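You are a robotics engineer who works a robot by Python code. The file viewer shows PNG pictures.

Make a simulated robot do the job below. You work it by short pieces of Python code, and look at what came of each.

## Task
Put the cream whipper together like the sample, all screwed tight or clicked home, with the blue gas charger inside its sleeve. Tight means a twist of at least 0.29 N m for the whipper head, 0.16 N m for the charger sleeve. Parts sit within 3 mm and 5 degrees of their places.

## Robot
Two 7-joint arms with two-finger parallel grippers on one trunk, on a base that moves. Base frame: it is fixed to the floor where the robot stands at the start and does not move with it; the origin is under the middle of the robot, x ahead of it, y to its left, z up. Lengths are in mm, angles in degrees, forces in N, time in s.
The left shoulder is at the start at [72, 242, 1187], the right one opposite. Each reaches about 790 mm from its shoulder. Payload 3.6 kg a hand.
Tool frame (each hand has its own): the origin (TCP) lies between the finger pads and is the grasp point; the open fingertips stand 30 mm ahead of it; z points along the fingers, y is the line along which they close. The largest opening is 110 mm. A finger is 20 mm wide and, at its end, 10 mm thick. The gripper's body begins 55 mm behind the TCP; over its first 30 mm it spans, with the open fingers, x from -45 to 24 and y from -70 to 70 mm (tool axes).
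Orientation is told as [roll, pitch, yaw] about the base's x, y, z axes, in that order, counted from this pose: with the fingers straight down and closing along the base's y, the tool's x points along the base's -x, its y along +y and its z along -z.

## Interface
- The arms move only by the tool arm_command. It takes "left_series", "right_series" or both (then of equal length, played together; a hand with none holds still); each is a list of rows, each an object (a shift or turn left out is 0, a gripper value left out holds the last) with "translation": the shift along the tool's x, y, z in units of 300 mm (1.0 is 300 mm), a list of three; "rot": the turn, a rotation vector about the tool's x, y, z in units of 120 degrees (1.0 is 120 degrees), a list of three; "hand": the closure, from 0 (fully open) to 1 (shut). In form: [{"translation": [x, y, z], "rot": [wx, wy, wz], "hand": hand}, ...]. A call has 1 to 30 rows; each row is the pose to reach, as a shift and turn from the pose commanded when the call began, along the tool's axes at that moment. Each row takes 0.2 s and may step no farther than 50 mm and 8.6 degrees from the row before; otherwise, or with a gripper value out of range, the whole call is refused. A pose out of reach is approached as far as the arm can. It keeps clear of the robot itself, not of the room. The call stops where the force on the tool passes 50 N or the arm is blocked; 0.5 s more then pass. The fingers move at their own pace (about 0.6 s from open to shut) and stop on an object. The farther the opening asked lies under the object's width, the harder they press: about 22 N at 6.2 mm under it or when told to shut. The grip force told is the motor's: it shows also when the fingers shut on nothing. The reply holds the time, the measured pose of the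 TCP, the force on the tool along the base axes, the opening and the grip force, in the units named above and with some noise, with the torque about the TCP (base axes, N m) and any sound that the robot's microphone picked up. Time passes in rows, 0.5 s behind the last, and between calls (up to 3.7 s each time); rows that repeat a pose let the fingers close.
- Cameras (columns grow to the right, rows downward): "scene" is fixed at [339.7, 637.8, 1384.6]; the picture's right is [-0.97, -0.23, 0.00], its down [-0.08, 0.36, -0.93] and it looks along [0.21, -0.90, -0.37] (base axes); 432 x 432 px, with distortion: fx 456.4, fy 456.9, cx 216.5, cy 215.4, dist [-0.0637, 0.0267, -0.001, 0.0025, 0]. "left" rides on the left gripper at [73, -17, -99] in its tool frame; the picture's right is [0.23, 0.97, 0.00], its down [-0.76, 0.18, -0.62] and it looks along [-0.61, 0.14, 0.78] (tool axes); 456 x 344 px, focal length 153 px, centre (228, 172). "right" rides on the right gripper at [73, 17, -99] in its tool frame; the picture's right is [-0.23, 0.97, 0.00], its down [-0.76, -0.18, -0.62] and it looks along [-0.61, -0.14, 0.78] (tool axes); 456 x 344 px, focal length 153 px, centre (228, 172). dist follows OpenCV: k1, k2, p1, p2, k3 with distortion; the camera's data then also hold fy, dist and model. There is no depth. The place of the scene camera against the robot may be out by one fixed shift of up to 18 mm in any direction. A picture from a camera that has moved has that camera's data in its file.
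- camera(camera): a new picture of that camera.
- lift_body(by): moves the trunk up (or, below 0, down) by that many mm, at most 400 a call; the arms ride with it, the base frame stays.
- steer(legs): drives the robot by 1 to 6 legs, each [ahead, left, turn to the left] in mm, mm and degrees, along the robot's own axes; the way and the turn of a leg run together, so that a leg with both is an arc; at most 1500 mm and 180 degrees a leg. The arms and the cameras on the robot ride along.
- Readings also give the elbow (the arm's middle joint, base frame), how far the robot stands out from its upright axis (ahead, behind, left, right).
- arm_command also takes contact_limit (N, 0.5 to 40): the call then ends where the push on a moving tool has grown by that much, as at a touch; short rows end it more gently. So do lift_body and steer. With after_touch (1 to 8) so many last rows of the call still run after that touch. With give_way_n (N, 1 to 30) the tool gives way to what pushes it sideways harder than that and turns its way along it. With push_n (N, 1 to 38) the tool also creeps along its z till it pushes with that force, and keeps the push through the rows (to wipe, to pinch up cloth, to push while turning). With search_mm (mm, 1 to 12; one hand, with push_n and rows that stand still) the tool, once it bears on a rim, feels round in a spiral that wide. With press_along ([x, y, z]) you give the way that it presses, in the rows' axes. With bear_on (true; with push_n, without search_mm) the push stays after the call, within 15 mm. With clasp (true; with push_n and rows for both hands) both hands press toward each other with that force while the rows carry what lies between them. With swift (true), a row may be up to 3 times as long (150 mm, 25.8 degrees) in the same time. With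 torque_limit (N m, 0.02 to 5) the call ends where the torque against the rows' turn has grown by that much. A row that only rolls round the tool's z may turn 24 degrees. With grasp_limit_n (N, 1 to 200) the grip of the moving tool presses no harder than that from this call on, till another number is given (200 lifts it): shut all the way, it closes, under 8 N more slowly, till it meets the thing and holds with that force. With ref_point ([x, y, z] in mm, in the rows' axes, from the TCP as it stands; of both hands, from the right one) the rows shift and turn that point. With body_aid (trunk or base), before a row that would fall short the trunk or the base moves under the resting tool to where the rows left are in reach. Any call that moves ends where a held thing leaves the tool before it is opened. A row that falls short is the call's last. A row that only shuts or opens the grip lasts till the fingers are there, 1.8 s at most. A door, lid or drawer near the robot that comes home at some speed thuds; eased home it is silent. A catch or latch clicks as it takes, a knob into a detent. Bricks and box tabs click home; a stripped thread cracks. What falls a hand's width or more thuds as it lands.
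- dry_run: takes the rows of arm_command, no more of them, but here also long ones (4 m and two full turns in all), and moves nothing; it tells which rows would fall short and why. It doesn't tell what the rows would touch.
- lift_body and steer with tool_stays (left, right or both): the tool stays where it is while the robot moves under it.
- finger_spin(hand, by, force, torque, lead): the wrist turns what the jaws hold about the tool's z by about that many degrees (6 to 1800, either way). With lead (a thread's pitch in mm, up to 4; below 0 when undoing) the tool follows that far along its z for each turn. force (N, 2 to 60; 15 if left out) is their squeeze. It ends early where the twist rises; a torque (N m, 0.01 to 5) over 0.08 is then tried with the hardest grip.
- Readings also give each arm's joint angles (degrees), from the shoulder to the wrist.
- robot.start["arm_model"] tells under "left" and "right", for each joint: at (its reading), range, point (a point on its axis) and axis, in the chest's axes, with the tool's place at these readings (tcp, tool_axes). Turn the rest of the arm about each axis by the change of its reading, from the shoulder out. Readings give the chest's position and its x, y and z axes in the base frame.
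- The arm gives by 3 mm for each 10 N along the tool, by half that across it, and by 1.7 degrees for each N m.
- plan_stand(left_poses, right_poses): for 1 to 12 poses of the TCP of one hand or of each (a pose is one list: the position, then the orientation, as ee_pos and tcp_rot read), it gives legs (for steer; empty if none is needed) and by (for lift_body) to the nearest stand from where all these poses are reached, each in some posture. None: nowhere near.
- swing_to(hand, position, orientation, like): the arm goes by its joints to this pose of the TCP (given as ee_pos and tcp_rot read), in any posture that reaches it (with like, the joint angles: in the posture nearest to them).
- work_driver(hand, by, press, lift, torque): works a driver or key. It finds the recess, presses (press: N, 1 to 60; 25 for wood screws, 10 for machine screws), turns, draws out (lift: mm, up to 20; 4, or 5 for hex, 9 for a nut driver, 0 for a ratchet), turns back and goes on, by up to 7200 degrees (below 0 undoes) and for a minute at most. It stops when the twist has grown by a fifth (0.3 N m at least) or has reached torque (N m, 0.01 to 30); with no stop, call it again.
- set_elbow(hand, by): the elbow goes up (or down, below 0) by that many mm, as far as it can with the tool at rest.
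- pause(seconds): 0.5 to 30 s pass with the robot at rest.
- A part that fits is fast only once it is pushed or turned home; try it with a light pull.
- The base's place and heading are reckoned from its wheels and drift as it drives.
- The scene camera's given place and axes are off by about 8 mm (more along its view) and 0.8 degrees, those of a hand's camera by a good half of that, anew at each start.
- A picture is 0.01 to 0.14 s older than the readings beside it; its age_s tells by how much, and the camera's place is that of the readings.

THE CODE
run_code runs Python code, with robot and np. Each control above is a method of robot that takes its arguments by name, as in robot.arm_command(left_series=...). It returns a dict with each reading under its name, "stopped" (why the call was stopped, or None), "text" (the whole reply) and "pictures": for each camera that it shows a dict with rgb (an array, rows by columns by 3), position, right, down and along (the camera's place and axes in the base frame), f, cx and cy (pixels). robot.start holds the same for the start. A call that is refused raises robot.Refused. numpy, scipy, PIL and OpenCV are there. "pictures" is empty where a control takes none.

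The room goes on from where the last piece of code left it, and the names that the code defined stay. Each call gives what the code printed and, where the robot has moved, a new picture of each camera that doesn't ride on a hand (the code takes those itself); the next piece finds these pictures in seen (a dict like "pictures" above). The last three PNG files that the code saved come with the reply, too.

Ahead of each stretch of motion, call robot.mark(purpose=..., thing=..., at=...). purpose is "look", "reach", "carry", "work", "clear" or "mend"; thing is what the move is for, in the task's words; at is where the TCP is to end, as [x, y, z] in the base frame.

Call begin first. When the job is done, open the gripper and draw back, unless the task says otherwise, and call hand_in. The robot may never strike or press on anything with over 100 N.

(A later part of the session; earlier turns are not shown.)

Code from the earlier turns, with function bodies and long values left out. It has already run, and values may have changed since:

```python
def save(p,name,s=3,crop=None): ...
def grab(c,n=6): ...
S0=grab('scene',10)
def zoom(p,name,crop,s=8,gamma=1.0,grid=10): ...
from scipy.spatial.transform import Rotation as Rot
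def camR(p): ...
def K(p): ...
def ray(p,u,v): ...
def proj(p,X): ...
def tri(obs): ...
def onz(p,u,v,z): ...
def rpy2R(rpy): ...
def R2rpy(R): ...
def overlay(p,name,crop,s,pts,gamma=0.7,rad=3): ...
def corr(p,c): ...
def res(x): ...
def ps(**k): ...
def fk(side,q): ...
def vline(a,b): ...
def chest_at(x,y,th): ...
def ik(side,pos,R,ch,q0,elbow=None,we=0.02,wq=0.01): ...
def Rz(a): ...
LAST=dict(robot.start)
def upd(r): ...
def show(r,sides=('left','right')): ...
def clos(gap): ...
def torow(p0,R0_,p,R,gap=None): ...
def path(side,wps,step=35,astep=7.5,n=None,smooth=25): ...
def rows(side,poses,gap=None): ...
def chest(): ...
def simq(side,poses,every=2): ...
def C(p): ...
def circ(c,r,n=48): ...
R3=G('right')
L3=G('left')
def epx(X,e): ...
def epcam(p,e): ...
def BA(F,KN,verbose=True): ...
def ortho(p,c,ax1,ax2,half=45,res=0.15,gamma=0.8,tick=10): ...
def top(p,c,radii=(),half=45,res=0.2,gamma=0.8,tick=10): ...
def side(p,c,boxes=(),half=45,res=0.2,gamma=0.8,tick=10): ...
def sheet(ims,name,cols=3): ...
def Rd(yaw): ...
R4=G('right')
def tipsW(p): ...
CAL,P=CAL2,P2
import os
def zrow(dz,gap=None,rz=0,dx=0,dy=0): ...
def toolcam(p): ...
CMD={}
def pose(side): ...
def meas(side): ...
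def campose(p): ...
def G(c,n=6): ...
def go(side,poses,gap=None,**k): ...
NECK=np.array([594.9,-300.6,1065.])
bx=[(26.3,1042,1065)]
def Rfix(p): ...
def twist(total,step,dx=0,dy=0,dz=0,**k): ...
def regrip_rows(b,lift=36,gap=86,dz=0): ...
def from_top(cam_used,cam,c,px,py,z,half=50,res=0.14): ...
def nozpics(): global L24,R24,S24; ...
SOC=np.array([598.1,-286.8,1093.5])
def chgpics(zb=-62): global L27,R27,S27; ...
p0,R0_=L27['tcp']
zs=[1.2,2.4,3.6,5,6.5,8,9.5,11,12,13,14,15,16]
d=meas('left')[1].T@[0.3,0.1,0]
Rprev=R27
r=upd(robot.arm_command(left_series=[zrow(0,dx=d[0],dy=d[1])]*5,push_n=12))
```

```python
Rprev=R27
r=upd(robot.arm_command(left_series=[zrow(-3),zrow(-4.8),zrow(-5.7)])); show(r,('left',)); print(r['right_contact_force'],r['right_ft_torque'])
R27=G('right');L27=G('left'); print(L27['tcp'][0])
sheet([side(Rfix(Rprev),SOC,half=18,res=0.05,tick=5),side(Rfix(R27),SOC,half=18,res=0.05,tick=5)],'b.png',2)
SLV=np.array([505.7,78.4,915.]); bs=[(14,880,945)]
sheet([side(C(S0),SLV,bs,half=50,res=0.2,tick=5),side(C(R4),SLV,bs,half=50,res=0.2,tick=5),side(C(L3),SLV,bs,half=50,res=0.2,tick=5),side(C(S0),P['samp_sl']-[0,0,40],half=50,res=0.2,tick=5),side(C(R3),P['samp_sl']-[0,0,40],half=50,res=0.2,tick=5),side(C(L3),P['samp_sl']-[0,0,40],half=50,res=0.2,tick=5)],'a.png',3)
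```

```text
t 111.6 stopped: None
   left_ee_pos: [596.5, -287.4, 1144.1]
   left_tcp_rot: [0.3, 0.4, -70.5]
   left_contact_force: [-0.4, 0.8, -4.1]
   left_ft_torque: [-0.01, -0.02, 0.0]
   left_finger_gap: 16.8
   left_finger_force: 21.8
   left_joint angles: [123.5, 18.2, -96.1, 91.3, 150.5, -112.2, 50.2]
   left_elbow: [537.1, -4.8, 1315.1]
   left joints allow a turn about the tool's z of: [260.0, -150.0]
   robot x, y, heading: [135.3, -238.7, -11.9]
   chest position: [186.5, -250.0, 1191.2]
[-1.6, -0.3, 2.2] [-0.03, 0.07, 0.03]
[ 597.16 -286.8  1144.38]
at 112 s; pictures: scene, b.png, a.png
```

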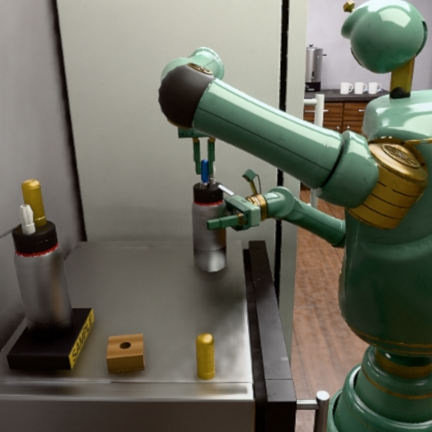

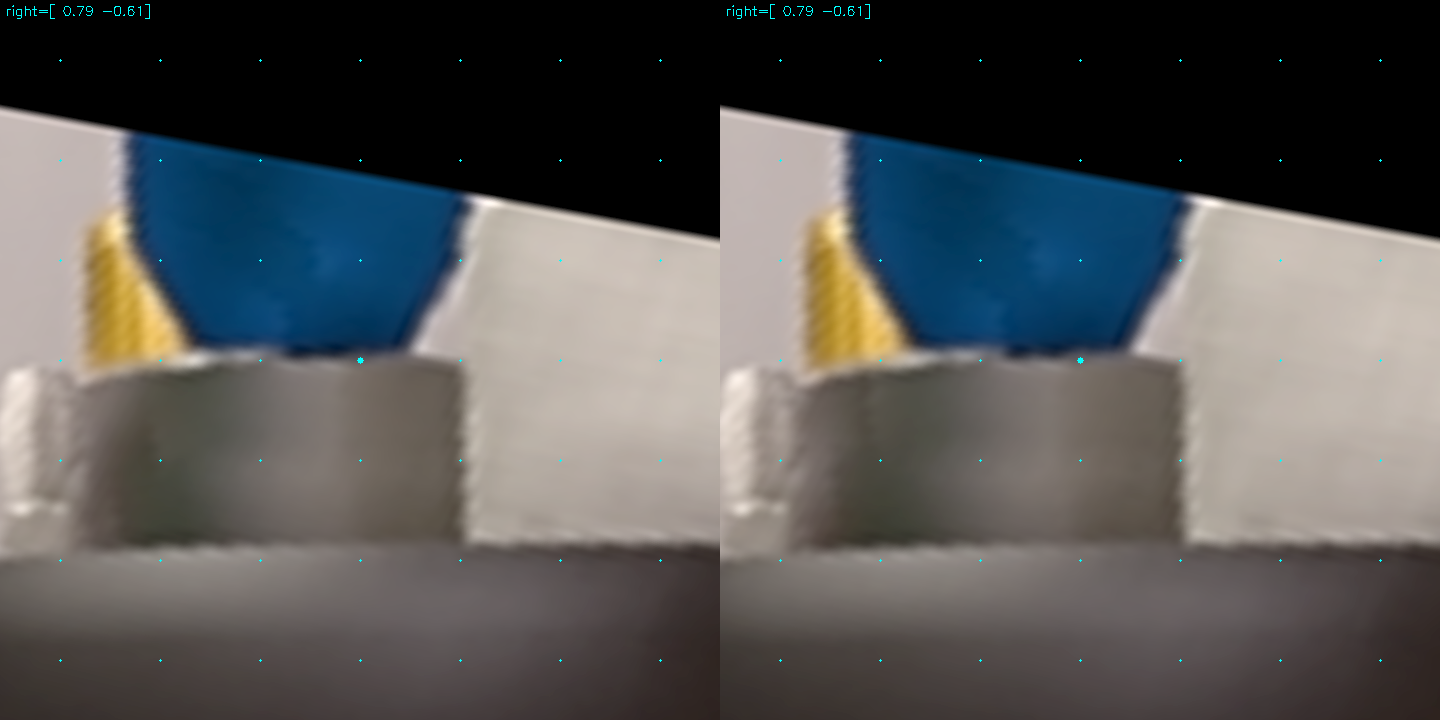

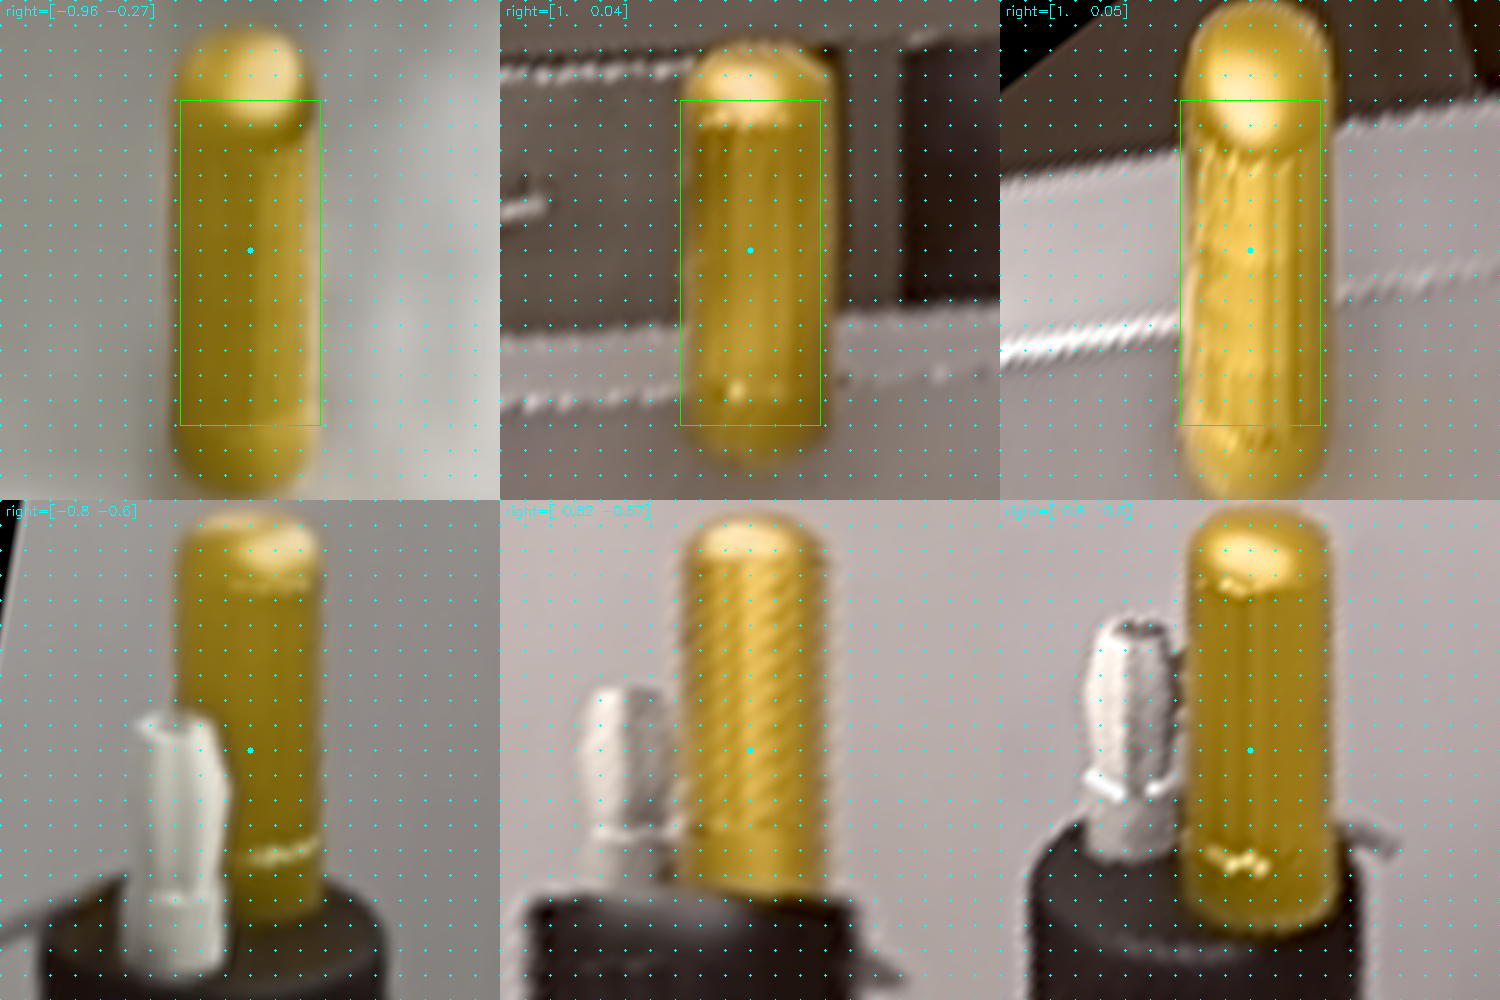

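```python
p0,R0_=L27['tcp']; CMD['left']=(p0+[0,0,1.4],R0_)
CH_AX=np.array([597.3,-287.0])
robot.mark(purpose='clear',thing='blue gas charger',at=[p0[0],p0[1],1195])
r=go('left',[CMD['left']],52)
SLV=np.array([507,78.4,880.])
if r['left_finger_gap']>44:
    L=G('left',1); CMD['left']=L['tcp']; p0=L['tcp'][0]
    robot.mark(purpose='reach',thing='charger sleeve',at=[SLV[0],SLV[1],957.5])
    pl=path('left',[([p0[0],p0[1],1205],Rd(-70)),([580,-215,1190],Rd(-62)),([SLV[0],SLV[1],1040],Rd(-20)),([SLV[0],SLV[1],1000],Rd(-20))],step=40,smooth=24)
    simq('left',pl,2)
    dr=robot.dry_run(left_series=rows('left',pl+[(SLV+[0,0,77],Rd(-20)),(np.array([580,-215,1240.]),Rd(20)),(np.array([597,-287,1240.]),Rd(24))]))['text']; print(dr)
    if dr.startswith('every'):
        r=go('left',pl,52)
        S28=G('scene');R28=G('right');L28=G('left'); print(L28['tcp'][0])
        sheet([side(C(S28),NECK+[0,0,40],half=50,res=0.2),top(C(L28),SLV+[0,0,67],(14.5,),half=35,res=0.14,tick=5),top(C(L28),SLV,(14.5,),half=35,res=0.14,tick=5)],'a.png',3)
```

```text
t 112.2 stopped: None
   left_ee_pos: [598.4, -288.6, 1147.6]
   left_tcp_rot: [0.2, 0.3, -70.3]
   left_contact_force: [-0.2, -0.9, -0.2]
   left_mean force: [0.17, 0.17, -1.66]
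   left_ft_torque: [0.01, -0.01, 0.01]
   left_finger_gap: 51.7
   left_finger_force: 0.1
   left_joint angles: [123.6, 18.1, -96.1, 91.1, 150.7, -112.4, 50.2]
   left_elbow: [541.2, -6.9, 1318.3]
   left joints allow a turn about the tool's z of: [260.0, -150.0]
   robot x, y, heading: [135.3, -238.7, -11.9]
   chest position: [186.3, -250.1, 1191.4]
[ 598.21 -288.1  1167.82] [ 125.95   17.6   -95.91   88.93  154.13 -114.57   50.19] 0.0 [ 535.06   -7.96 1328.49]
[ 589.23 -252.08 1197.61] [ 131.37   23.42  -97.     93.35  159.53 -116.49   54.08] 0.0 [ 520.71   26.47 1348.56]
[ 572.2  -183.63 1173.96] [ 133.07   36.68  -99.82  108.36  156.82 -112.93   61.25] 0.0 [ 505.84   96.9  1337.41]
[ 555.97 -118.4  1140.61] [ 133.81   49.96 -103.54  120.75  152.45 -110.9    67.95] 0.0 [ 480.96  160.63 1312.64]
[ 539.74  -53.17 1107.26] [ 134.51   64.3  -107.78  130.04  148.14 -112.37   73.44] 0.0 [ 441.63  218.4  1276.49]
[ 523.51   12.06 1073.91] [ 134.56   80.14 -111.45  135.81  144.18 -117.88   77.31] 0.0 [ 386.29  264.39 1227.73]
[ 508.59   71.99 1037.18] [ 132.48   95.5  -113.57  137.69  138.65 -123.43   77.92] 0.0 [ 322.78  288.33 1177.36]
[ 507.    78.4 1000. ] [ 130.4    98.06 -119.58  138.12  127.73 -116.35   71.86] 0.0 [ 310.95  290.14 1166.75]
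left hand would fall short: row 17, 18 (row 17: joint 5 at its end (1 is at the shoulder); short by 35.0 mm and 3.0 degrees; another posture of the arm reaches the last pose; with body_aid the robot looks for a place from which the rows are in reach)
at 112 s; pictures: scene
```

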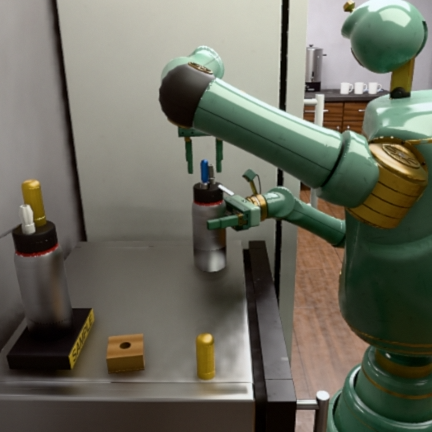

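```python
for xy in ([597,-287],[590,-255],[580,-215]):
    for z in (1215,1222,1229,1236):
        for yaw in (24,):
            q,e,el=ik('left',np.array([*xy,z],float),Rd(yaw),chest(),np.array([135,14,-100,85,160,-110,140.]),wq=0.001); print(xy,z,q,round(e,1))
for yaw in (-20,24):
  for z in (1215,1222,1228,1234):
    print(yaw,z,robot.dry_run(left_series=rows('left',pl+[(SLV+[0,0,77],Rd(-20)),(np.array([575,-200,z-30.]),Rd(yaw)),(np.array([590,-255,z]),Rd(yaw)),(np.array([597,-287,z]),Rd(yaw))]))['text'][:150])
```

```text
[597, -287] 1215 [ 135.52   15.61 -101.91   83.59  163.39 -114.48  138.95] 0.0
[597, -287] 1222 [ 134.61   15.59  -99.57   82.57  164.   -117.58  141.08] 0.0
[597, -287] 1229 [ 130.42   15.75  -92.42   81.51  164.   -125.32  147.81] 0.0
[597, -287] 1236 [ 127.87   15.68  -87.73   81.06  164.   -130.21  152.23] 3.2
[590, -255] 1215 [ 136.93   21.58 -102.17   90.43  163.28 -114.1   139.45] 0.0
[590, -255] 1222 [ 135.48   21.65  -99.16   89.44  164.   -117.78  142.2 ] 0.0
[590, -255] 1229 [ 130.62   21.98  -91.47   88.83  164.   -125.47  149.33] 2.2
[590, -255] 1236 [ 131.01   21.97  -91.16   88.54  164.   -125.64  149.33] 6.3
[580, -215] 1215 [ 138.87   28.91 -102.64   98.08  163.63 -114.41  139.9 ] 0.0
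[580, -215] 1222 [ 134.96   29.42  -96.54   97.45  164.   -120.29  145.28] 2.0
[580, -215] 1229 [ 135.35   29.42  -96.26   97.18  164.   -120.45  145.28] 6.2
[580, -215] 1236 [ 135.73   29.41  -95.98   96.88  164.   -120.63  145.28] 10.5
-20 1215 every row is in reach
-20 1222 every row is in reach
-20 1228 left hand would fall short: row 18 (row 18: joint 5 at its end (1 is at the shoulder); short by 7.0 mm and 0.0 degrees; another posture of the arm rea
-20 1234 left hand would fall short: row 18, 19 (row 18: joint 5 at its end (1 is at the shoulder); short by 22.0 mm and 0.0 degrees; another posture of the ar
24 1215 every row is in reach
24 1222 every row is in reach
24 1228 left hand would fall short: row 18 (row 18: joint 5 at its end (1 is at the shoulder); short by 7.0 mm and 0.0 degrees; another posture of the arm rea
24 1234 left hand would fall short: row 18, 19 (row 18: joint 5 at its end (1 is at the shoulder); short by 12.0 mm and 1.0 degrees; another posture of the ar
at 112 s; pictures: scene
```

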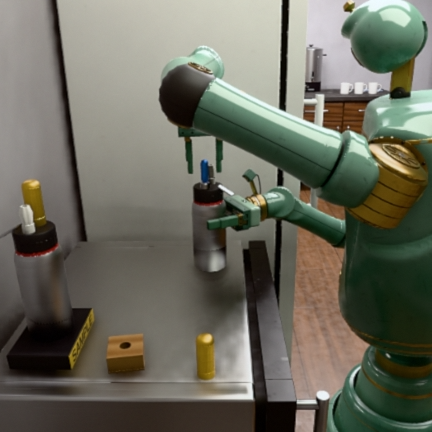

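```python
cR,cp=chest(); pr_,Rr_=meas('right'); q=np.array(LAST['right_joint angles']); print(q,LAST['right_elbow'],LAST['trunk travel left (down, up)'])
for back,pitch in ((0,0),(20,3),(45,7)):
    Ry=Rot.from_rotvec(-np.radians(pitch)*cR[:,1]).as_matrix(); c2=(Ry@cR,cp+[0,0,55]-back*Rz(-12)[:,0])
    print(ik('right',pr_,Rr_,c2,q)); print(ik('left',np.array([597,-287,1245.]),Rd(24),c2,np.array([130,14,-100,85,155,-110,140.])), ik('left',SLV+[0,0,77],Rd(-20),c2,np.array([130,98,-119,138,127,-116,72.])))
```

```text
[  13.8    8.6  -30.8  120.6 -150.4   38.9  -33.4] [199.8, -531.7, 883.1] [-304.0, 459.0]
(array([  12.93,   13.56,  -35.36,  112.66, -138.26,   24.6 ,  -37.45]), np.float64(0.0019147518389035119), array([ 191.78, -555.96,  939.54]))
(array([ 131.9 ,   16.8 , -100.46,   86.94,  158.72, -112.34,  140.28]), np.float64(0.00015086392762712978), array([ 520.53,   -9.  , 1409.53])) (array([ 120.98,   94.7 , -134.01,  134.49,  100.36,  -91.  ,   61.33]), np.float64(0.002033019083125275), array([ 322.41,  287.94, 1223.35]))
(array([  13.66,   13.85,  -36.03,  108.93, -134.84,   23.34,  -38.  ]), np.float64(0.002480652246479185), array([ 191.14, -557.05,  944.56]))
(array([ 127.85,   15.13, -101.33,   81.81,  158.54, -113.36,  137.35]), np.float64(0.00029628720360401717), array([ 503.79,  -14.48, 1406.33])) (array([ 116.33,   90.04, -132.7 ,  130.93,  101.17,  -87.89,   60.54]), np.float64(0.002091153732834054), array([ 325.68,  286.63, 1234.02]))
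(array([  14.4 ,   14.23,  -37.26,  103.94, -129.52,   21.41,  -39.55]), np.float64(0.003548539442816327), array([ 190.07, -558.33,  952.77]))
(array([ 122.42,   12.71, -102.3 ,   74.74,  158.49, -114.81,  133.58]), np.float64(0.0007359344395952896), array([ 482.48,  -23.26, 1401.69])) (array([ 110.34,   84.77, -130.99,  126.23,  102.52,  -84.73,   59.18]), np.float64(0.00216356829195937), array([ 326.97,  283.04, 1244.58]))
at 112 s; pictures: none, as the robot has not moved
```

```python
r=upd(robot.lift_body(by=50,tool_stays='right')); CMD.pop('left',None); show(r)
S29=G('scene');R29=G('right');L29=G('left'); print(L29['tcp'][0],R29['tcp'][0],R2rpy(L29['tcp'][1]))
sheet([side(C(S29),NECK+[0,0,40],half=50,res=0.2),side(Rfix(R29),NECK,bx,half=50,res=0.2),top(C(L29),[597.6,-286.6,1136],(8.5,),half=35,res=0.14,tick=5),zoom(S27,'b.png',(185,225,235,275),10),zoom(S29,'b.png',(185,225,235,275),10),top(C(L29),[597.6,-286.6,1093.5],(11.5,),half=35,res=0.14,tick=5)],'a.png',3); os.remove('b.png')
```

```text
t 113.7 stopped: None
   left_ee_pos: [597.6, -287.8, 1197.7]
   left_tcp_rot: [0.1, 0.3, -70.4]
   left_contact_force: [0.2, 0.2, 0.1]
   left_ft_torque: [0.01, 0.03, 0.01]
   left_finger_gap: 51.7
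   left_finger_force: 0.2
   left_joint angles: [122.4, 16.8, -99.1, 87.4, 151.0, -110.4, 45.9]
   left_elbow: [522.7, -12.3, 1372.1]
   right_ee_pos: [591.2, -308.3, 1002.0]
   right_tcp_rot: [-116.8, 89.6, 102.8]
   right_contact_force: [0.1, 0.7, 3.1]
   right_ft_torque: [0.12, -0.06, 0.15]
   right_finger_gap: 77.6
   right_finger_force: 21.4
   right_joint angles: [12.8, 12.7, -34.7, 110.9, -137.0, 25.7, -38.4]
   right_elbow: [188.5, -550.3, 938.8]
   robot x, y, heading: [135.3, -238.7, -11.9]
   chest position: [172.3, -247.4, 1241.0]
[ 597.28 -287.93 1197.28] [ 590.68 -307.38 1001.8 ] [  0.1    0.34 -70.38]
at 114 s; pictures: scene, a.png
```

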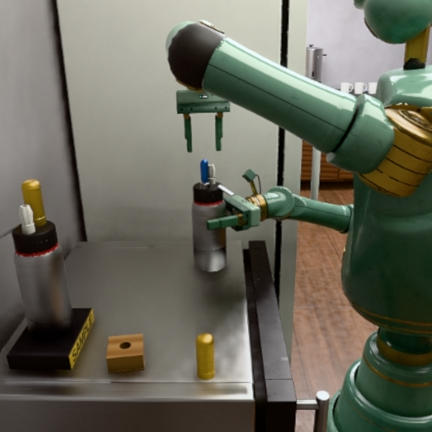

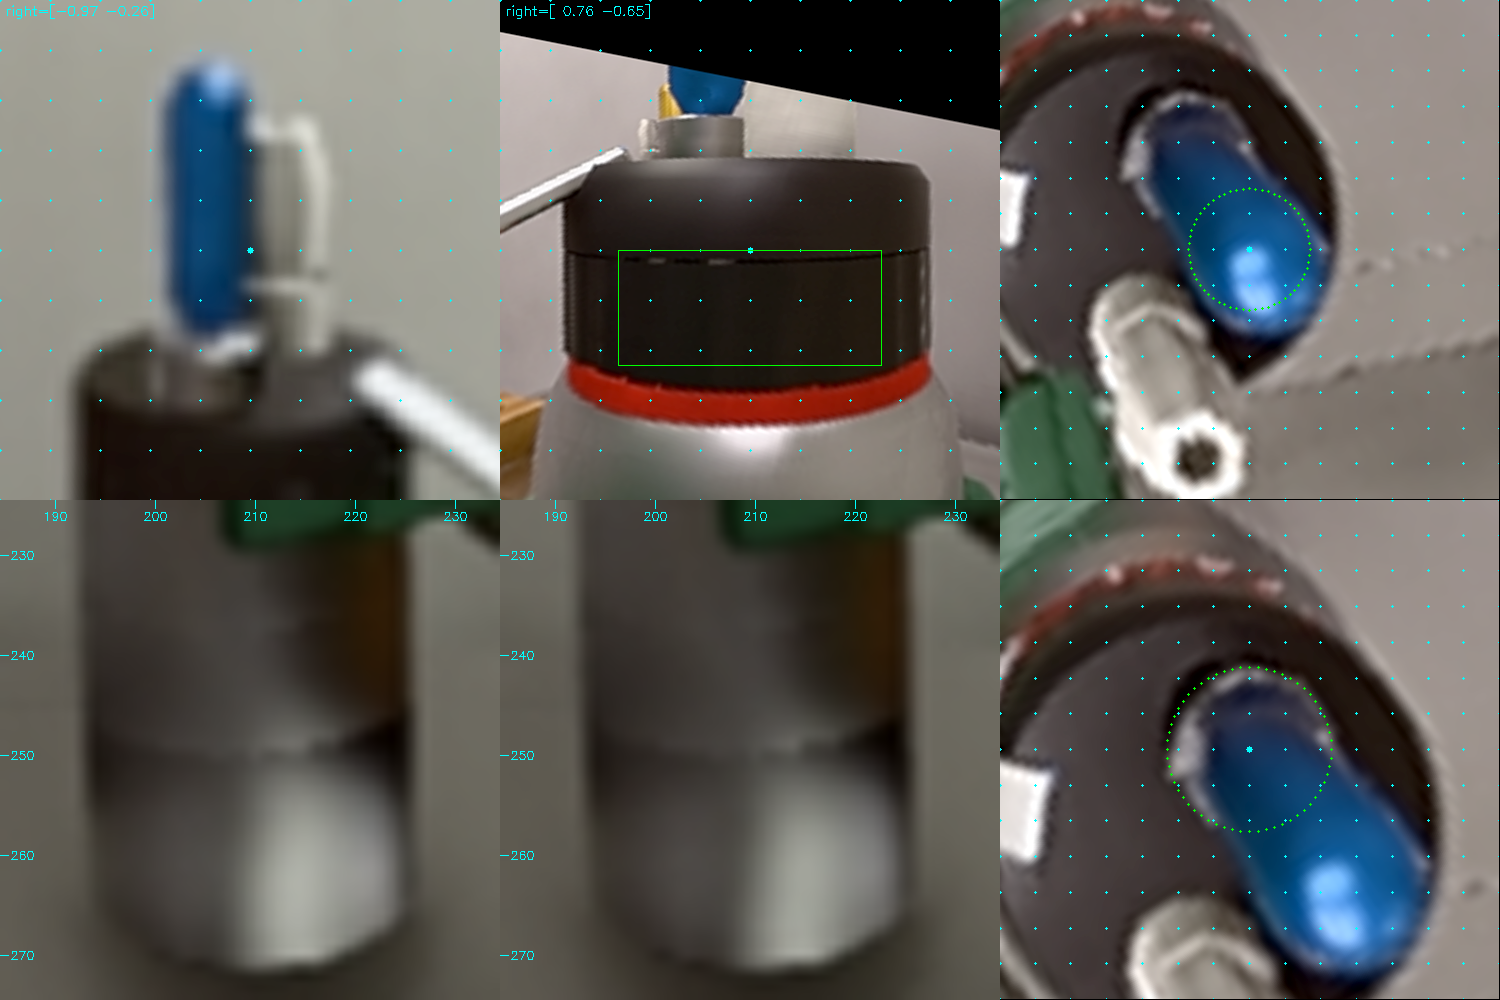

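```python
CMD['left']=L29['tcp']
pl=path('left',[([580,-215,1190],Rd(-62)),([SLV[0],SLV[1],1040],Rd(-20)),([SLV[0],SLV[1],1000],Rd(-20))],step=40,smooth=24)
dr=robot.dry_run(left_series=rows('left',pl+[(SLV+[0,0,77],Rd(-20)),(np.array([580,-215,1240.]),Rd(20)),(np.array([597,-287,1245.]),Rd(24))]))['text']; print(dr)
if dr.startswith('every'):
    r=go('left',pl)
    S28=G('scene');R28=G('right');L28=G('left'); print(L28['tcp'][0])
    sheet([top(C(L28),SLV+[0,0,67],(14.5,),half=35,res=0.1,tick=5),top(C(L28),SLV,(14.5,),half=35,res=0.1,tick=5)],'a.png',2)
```

```text
every row is in reach
t 116.8 stopped: None
   left_ee_pos: [505.1, 78.4, 996.4]
   left_tcp_rot: [0.0, 0.0, -20.2]
   left_contact_force: [0.1, 0.1, -0.2]
   left_ft_torque: [0.01, -0.03, -0.01]
   left_finger_gap: 51.7
   left_finger_force: 0.1
   left_joint angles: [116.5, 94.1, -121.7, 134.8, 111.8, -99.9, 64.2]
   left_elbow: [310.9, 290.2, 1228.3]
   left joints allow a turn about the tool's z of: [230.0, -100.0]
   robot x, y, heading: [135.3, -238.7, -11.9]
   chest position: [172.2, -247.2, 1241.0]
[504.99  78.22 996.74]
at 117 s; pictures: scene, a.png
```

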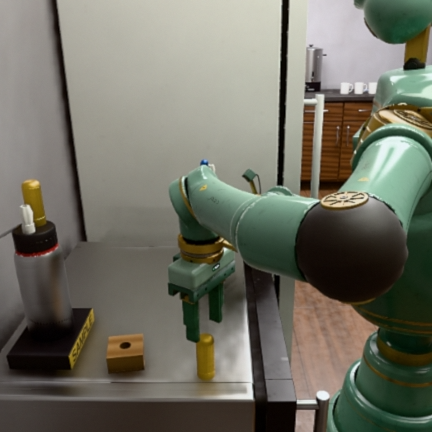

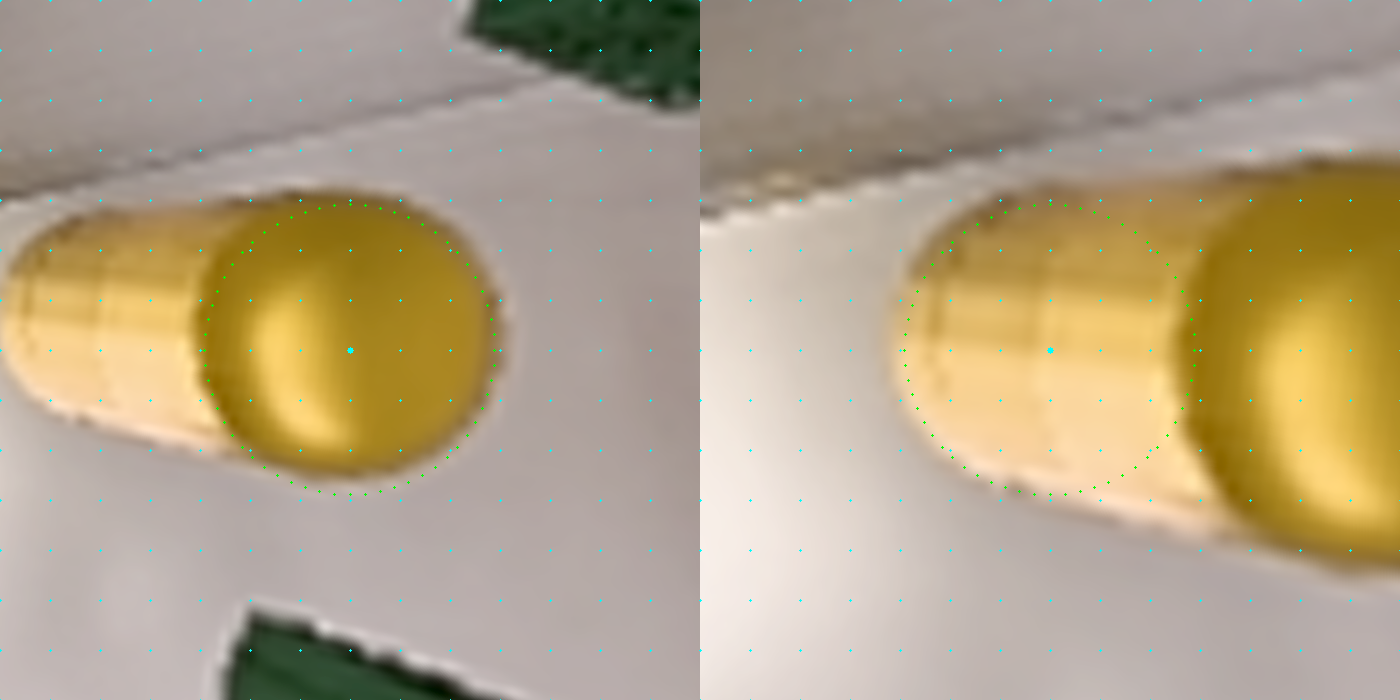

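```python
CMD['left']=L28['tcp']
pl=path('left',[([505.7,79.4,957.5],Rd(-20))],n=4)
r=go('left',pl+[pl[-1]]*2,[52,50,44,39,33,0])
L30=G('left'); print(L30['tcp'][0]); z=L30['tcp'][0][2]; DS=z-880
sheet([top(toolcam(L30),[0,0,947-z],(14.5,),half=25,res=0.08,tick=5),top(toolcam(L30),[0,0,880-z],(14.5,),half=25,res=0.08,tick=5)],'a.png',2)
```

```text
t 118.7 stopped: None
   left_ee_pos: [508.1, 79.7, 959.1]
   left_tcp_rot: [-0.4, -0.1, -19.7]
   left_contact_force: [0.4, -0.2, -1.1]
   left_mean force: [0.19, -0.01, 0.08]
   left_ft_torque: [0.0, -0.01, -0.02]
   left_finger_gap: 29.4
   left_finger_force: 22.2
   left_joint angles: [111.5, 91.9, -125.5, 132.2, 102.8, -90.0, 60.8]
   left_elbow: [322.4, 285.9, 1226.3]
   left joints allow a turn about the tool's z of: [230.0, -110.0]
   robot x, y, heading: [135.3, -238.7, -11.9]
   chest position: [172.3, -247.2, 1241.0]
[507.37  79.29 958.95]
at 119 s; pictures: scene, a.png
```

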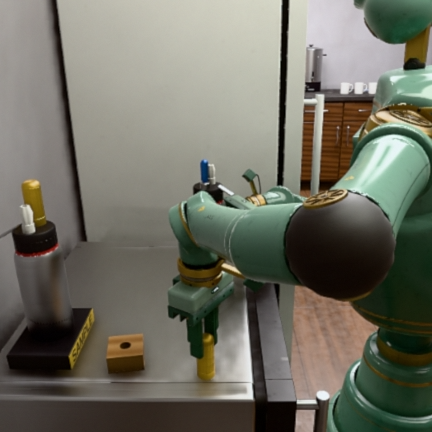

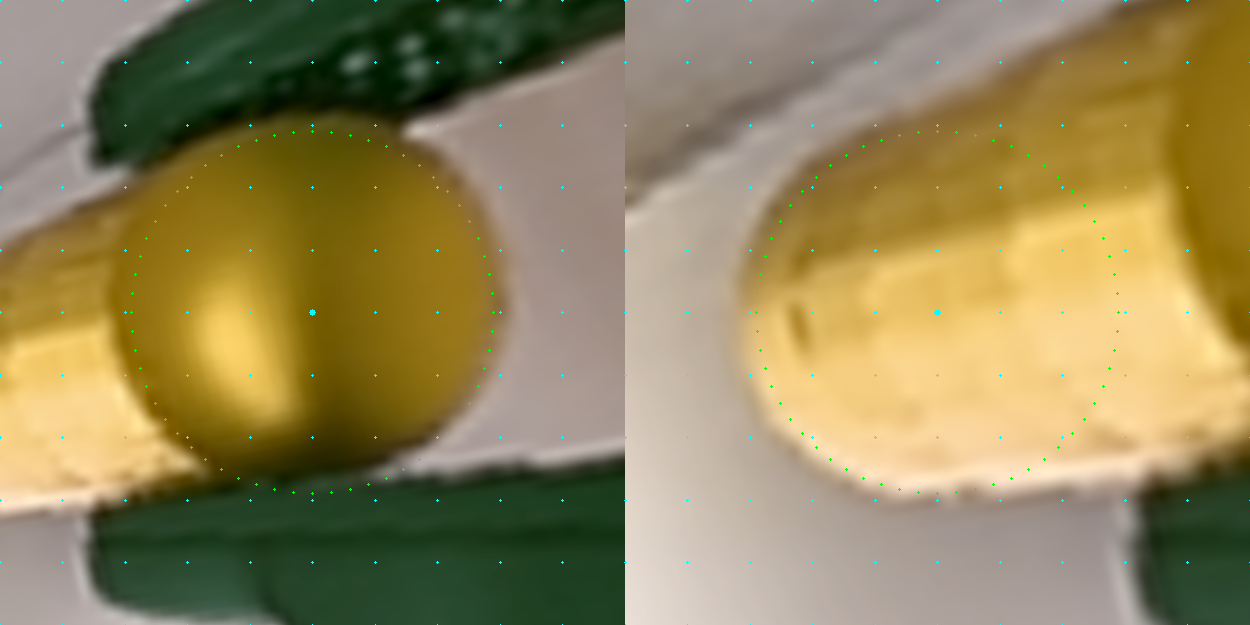

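```python
CMD['left']=L30['tcp']; p0=L30['tcp'][0]
SOC=np.array([598.1,-287.1,1093.5]); off=Rz(24)@[-1.2,0.2,0]; T=SOC[:2]-off[:2]
robot.mark(purpose='carry',thing='charger sleeve',at=[T[0],T[1],1166])
pl=path('left',[(p0+[0,-3,60],Rd(-17)),([582,-205,1246],Rd(20)),([T[0],T[1],1252],Rd(24)),([T[0],T[1],1235],Rd(24))],step=38,smooth=22)
dr=robot.dry_run(left_series=rows('left',pl))['text']; print(dr); simq('left',pl)
def slvpics():
    global S31,R31,L31
    S31=G('scene');R31=G('right');L31=G('left'); print(L31['tcp'][0],R2rpy(L31['tcp'][1])); z=L31['tcp'][0][2]
    sheet([top(toolcam(L31),[0,0,67-DS],(14.5,),half=25,res=0.11,tick=5),top(toolcam(L31),[0,0,-DS],(14.5,),half=25,res=0.11,tick=5),top(toolcam(L31),[0,0,SOC[2]-z],(11.3,),half=25,res=0.11,tick=5),
      side(Rfix(R31),SOC,half=25,res=0.11,tick=5),side(C(S31),SOC+[0,0,35],half=60,res=0.265,tick=5),top(C(L31),[596,-303,1081.5],(33,),half=45,res=0.2,tick=5,gamma=0.6)],'a.png',3)
if dr.startswith('every'):
    r=go('left',pl); slvpics()
```

```text
every row is in reach
[507.37  78.29 978.82] [ 113.44   93.12 -122.84  133.5   107.49  -95.09   63.33] 0.0 [ 316.74  289.29 1226.28]
[ 513.88   51.77 1038.74] [ 119.27   88.64 -116.03  135.69  122.21 -106.37   78.77] 0.0 [ 339.9   282.82 1240.7 ]
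[ 528.51   -3.37 1083.25] [ 124.42   75.37 -113.72  133.8   131.74 -106.84   96.13] 0.0 [ 396.87  254.37 1278.78]
[ 543.14  -58.51 1127.76] [ 129.37   61.88 -112.05  128.16  140.1  -105.33  108.66] 0.0 [ 440.09  211.9  1324.26]
[ 557.76 -113.65 1172.27] [ 133.57   49.04 -110.81  119.28  147.85 -104.34  117.53] 0.0 [ 466.06  160.81 1368.52]
[ 572.39 -168.79 1216.77] [ 137.08   36.8  -110.31  107.49  155.59 -105.14  124.09] 0.0 [ 477.26  104.57 1406.83]
[ 587.12 -229.24 1247.78] [ 138.1    24.34 -110.26   93.66  161.56 -106.63  128.54] 0.0 [ 482.95   40.7  1430.23]
[ 598.92 -285.12 1245.82] [ 135.53   13.96 -110.26   82.4   162.8  -106.35  130.18] 0.0 [ 490.28  -16.93 1428.73]
[ 599.28 -286.79 1235.  ] [ 134.49   14.02 -110.36   83.39  161.07 -104.73  130.12] 0.0 [ 493.68  -17.31 1424.18]
t 122.3 stopped: None
   left_ee_pos: [599.6, -288.4, 1232.0]
   left_tcp_rot: [0.0, -0.2, 24.1]
   left_contact_force: [-0.3, 0.2, 0.6]
   left_ft_torque: [-0.01, -0.02, 0.01]
   left_finger_gap: 29.4
   left_finger_force: 21.9
   left_joint angles: [132.6, 14.3, -107.8, 83.5, 159.5, -106.4, 132.5]
   left_elbow: [495.8, -17.7, 1416.4]
   left joints allow a turn about the tool's z of: [350.0, -40.0]
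   robot x, y, heading: [135.3, -238.7, -11.9]
   chest position: [172.4, -247.2, 1241.0]
[ 599.37 -288.08 1232.3 ] [-0.04 -0.22 24.1 ]
at 122 s; pictures: scene, a.png
```

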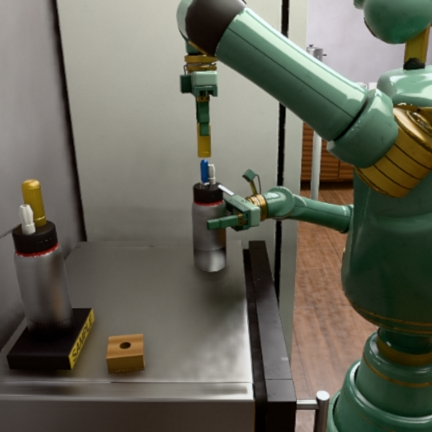

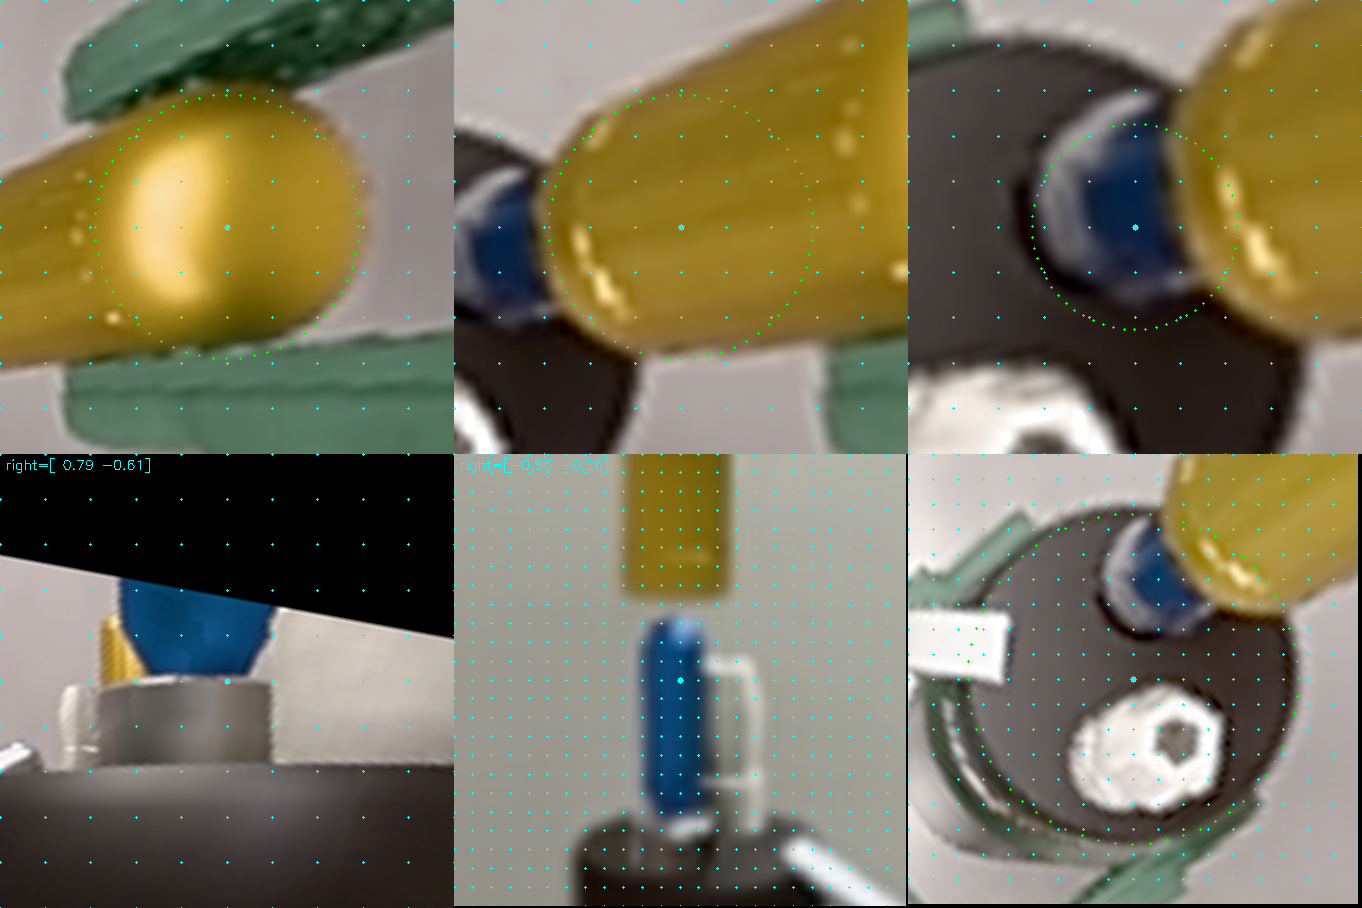

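```python
CMD['left']=L31['tcp']; p0=L31['tcp'][0]
zs=[2,6]+list(np.linspace(11,53,9))+[55.5]
r=go('left',[(p0+[0.2,2.4,-z],Rd(24)) for z in zs],contact_limit=4); slvpics()
```

```text
t 125.1 stopped: None
   left_ee_pos: [599.0, -286.6, 1175.9]
   left_tcp_rot: [0.0, 0.2, 24.0]
   left_contact_force: [0.4, 0.2, -0.4]
   left_ft_torque: [0.02, -0.03, -0.02]
   left_finger_gap: 29.4
   left_finger_force: 21.9
   left_joint angles: [127.2, 16.0, -108.9, 89.1, 151.0, -99.1, 132.2]
   left_elbow: [512.8, -9.4, 1390.4]
   left joints allow a turn about the tool's z of: [350.0, -60.0]
   robot x, y, heading: [135.3, -238.7, -11.9]
   chest position: [172.4, -247.4, 1241.0]
[ 599.5  -285.83 1176.7 ] [ 0.02  0.23 24.02]
at 125 s; pictures: scene, a.png
```

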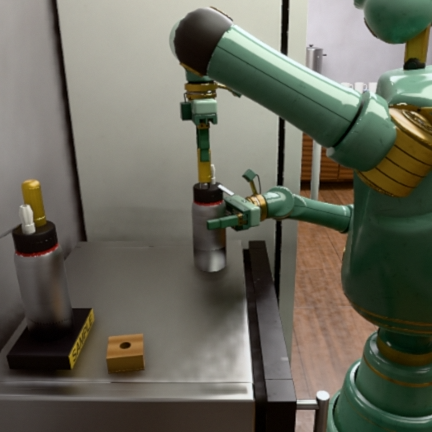

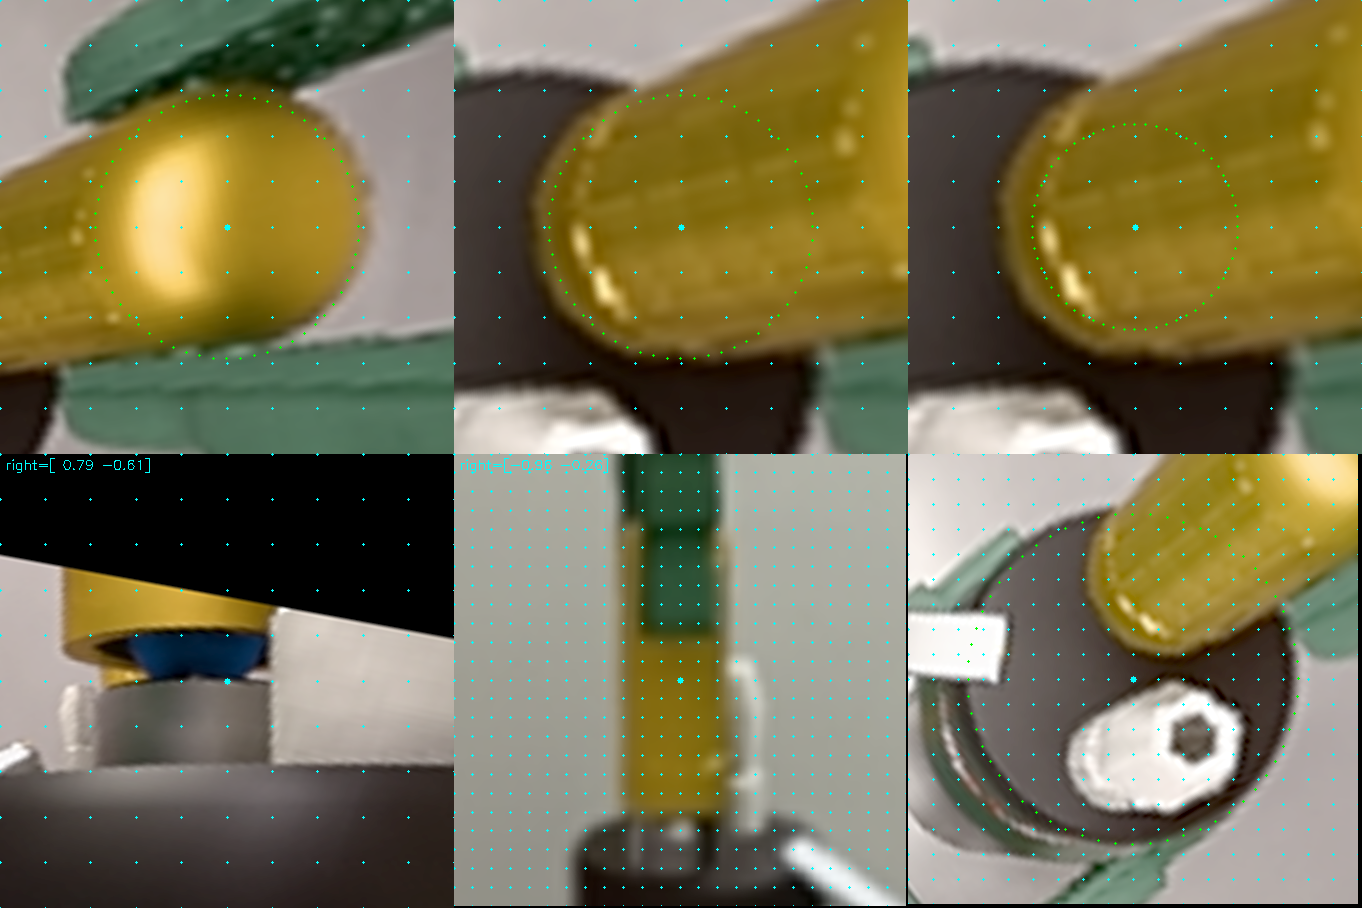

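```python
r=upd(robot.arm_command(left_series=[zrow(z) for z in (1.5,3,4.2,5.4,6.6,7.8,9,10.2,11.4,12.6,13.8,15)],contact_limit=4)); CMD.pop('left',None); show(r,('left',)); print(r['right_contact_force'],r['right_ft_torque']); slvpics()
```

```text
t 127.8 stopped: stopped in row 11 (left hand): the force on the tool changed by as much as was asked; the commanded pose now lies on the row's line, as far along as the tool got
   left_ee_pos: [599.2, -285.2, 1166.0]
   left_tcp_rot: [-0.1, 0.1, 24.0]
   left_contact_force: [1.4, 0.8, -0.6]
   left_ft_torque: [0.0, -0.06, 0.01]
   left_finger_gap: 29.4
   left_finger_force: 22.0
   left_joint angles: [126.2, 16.4, -109.2, 90.3, 149.0, -97.4, 132.3]
   left_elbow: [517.0, -9.6, 1385.9]
   left joints allow a turn about the tool's z of: [350.0, -60.0]
   robot x, y, heading: [135.3, -238.7, -11.9]
   chest position: [172.6, -247.3, 1241.0]
   stopped in row 11 (left hand): the force on the tool changed by as much as was asked; the commanded pose now lies on the row's line, as far along as the tool got
[-2.4, 0.0, 2.9] [0.03, 0.02, 0.08]
[ 599.06 -284.81 1165.77] [-0.06  0.15 24.02]
at 128 s; pictures: scene, a.png
```

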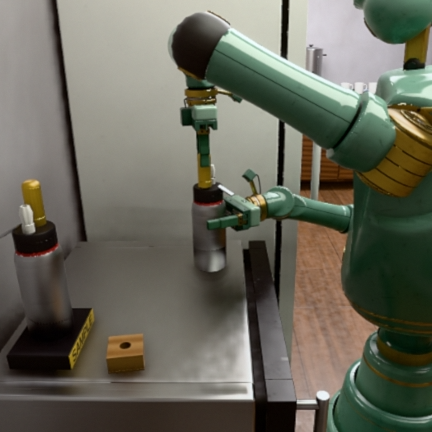

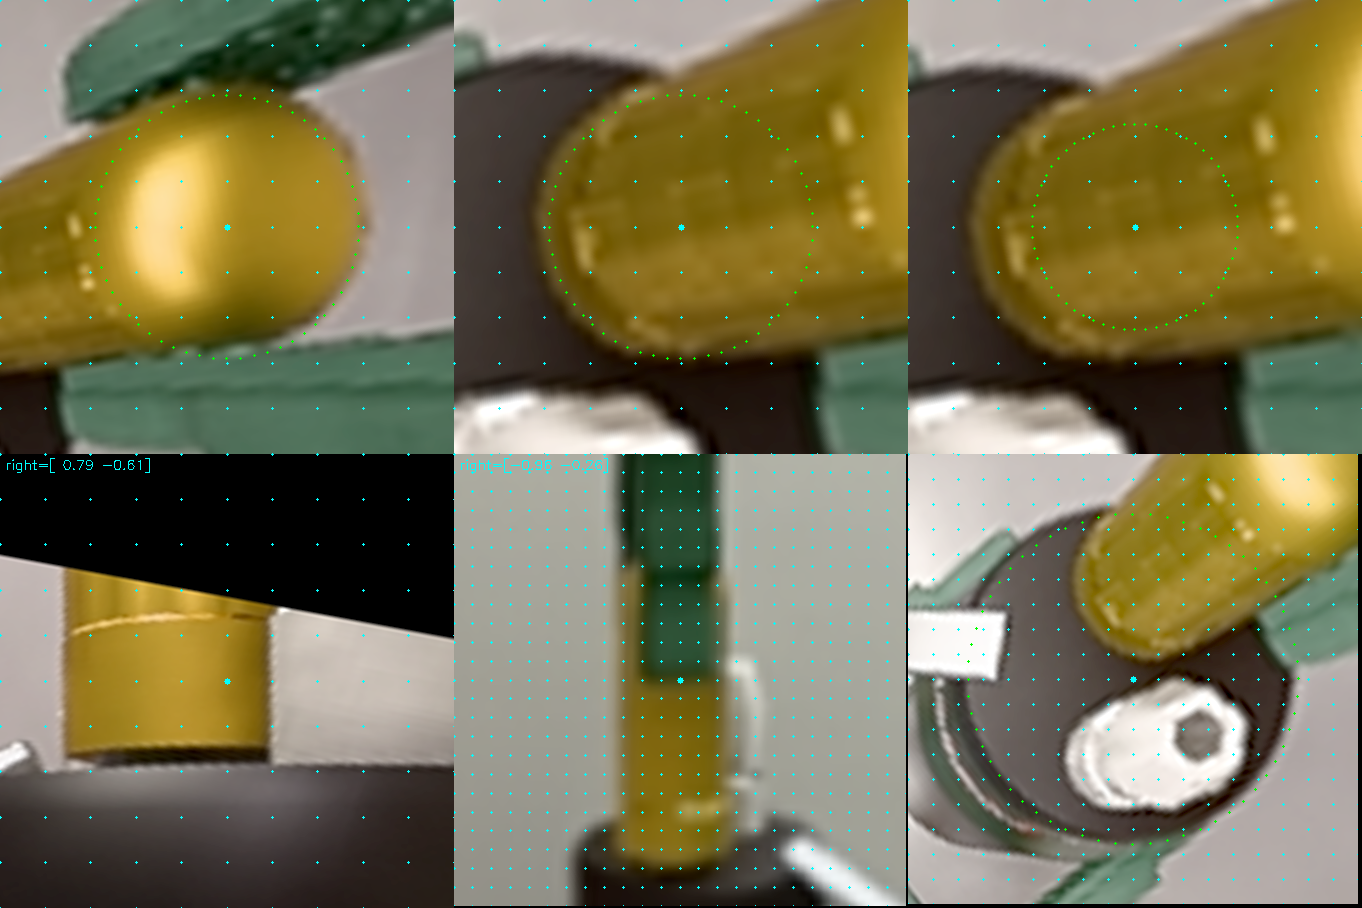

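```python
robot.mark(purpose='work',thing='charger sleeve',at=[598.5,-286,1161])
Rs0=R31
def slv2():
    global S32,R32,L32
    S32=G('scene');R32=G('right');L32=G('left'); print(L32['tcp'][0],R2rpy(L32['tcp'][1]))
    sheet([side(Rfix(Rs0),SOC,half=25,res=0.11,tick=5),side(Rfix(R32),SOC,half=25,res=0.11,tick=5),side(Rfix(R32),NECK,half=50,res=0.22),
     top(toolcam(L32),[0,0,67-DS],(14.5,),half=25,res=0.11,tick=5),top(toolcam(L32),[0,0,-DS],(14.5,),half=25,res=0.11,tick=5),side(C(S32),SOC+[0,0,35],half=60,res=0.265,tick=5)],'a.png',3)
try:
    r=twist(345,15,dx=0.3,push_n=4,torque_limit=0.14,ref_point=[0.9,0,0])
except robot.Refused as e: print('refused',e)
slv2()
```

```text
t 132.9 stopped: None
   left_ee_pos: [599.4, -286.0, 1163.3]
   left_tcp_rot: [0.0, -0.1, 38.9]
   left_contact_force: [2.0, -0.1, 3.3]
   left_ft_torque: [-0.05, 0.02, 0.03]
   left_finger_gap: 29.3
   left_finger_force: 21.9
   left_joint angles: [89.8, 13.1, -60.3, 90.7, 158.8, -165.1, -159.6]
   left_elbow: [555.2, -33.2, 1223.0]
   left joints allow a turn about the tool's z of: [10.0, -360.0]
   robot x, y, heading: [135.3, -238.7, -11.9]
   chest position: [172.4, -247.4, 1241.0]
right [0.1, 1.3, 0.4] [0.05, 0.01, -0.13]
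[ 599.54 -286.55 1163.57] [-0.04 -0.07 38.87]
at 133 s; pictures: scene, a.png
```

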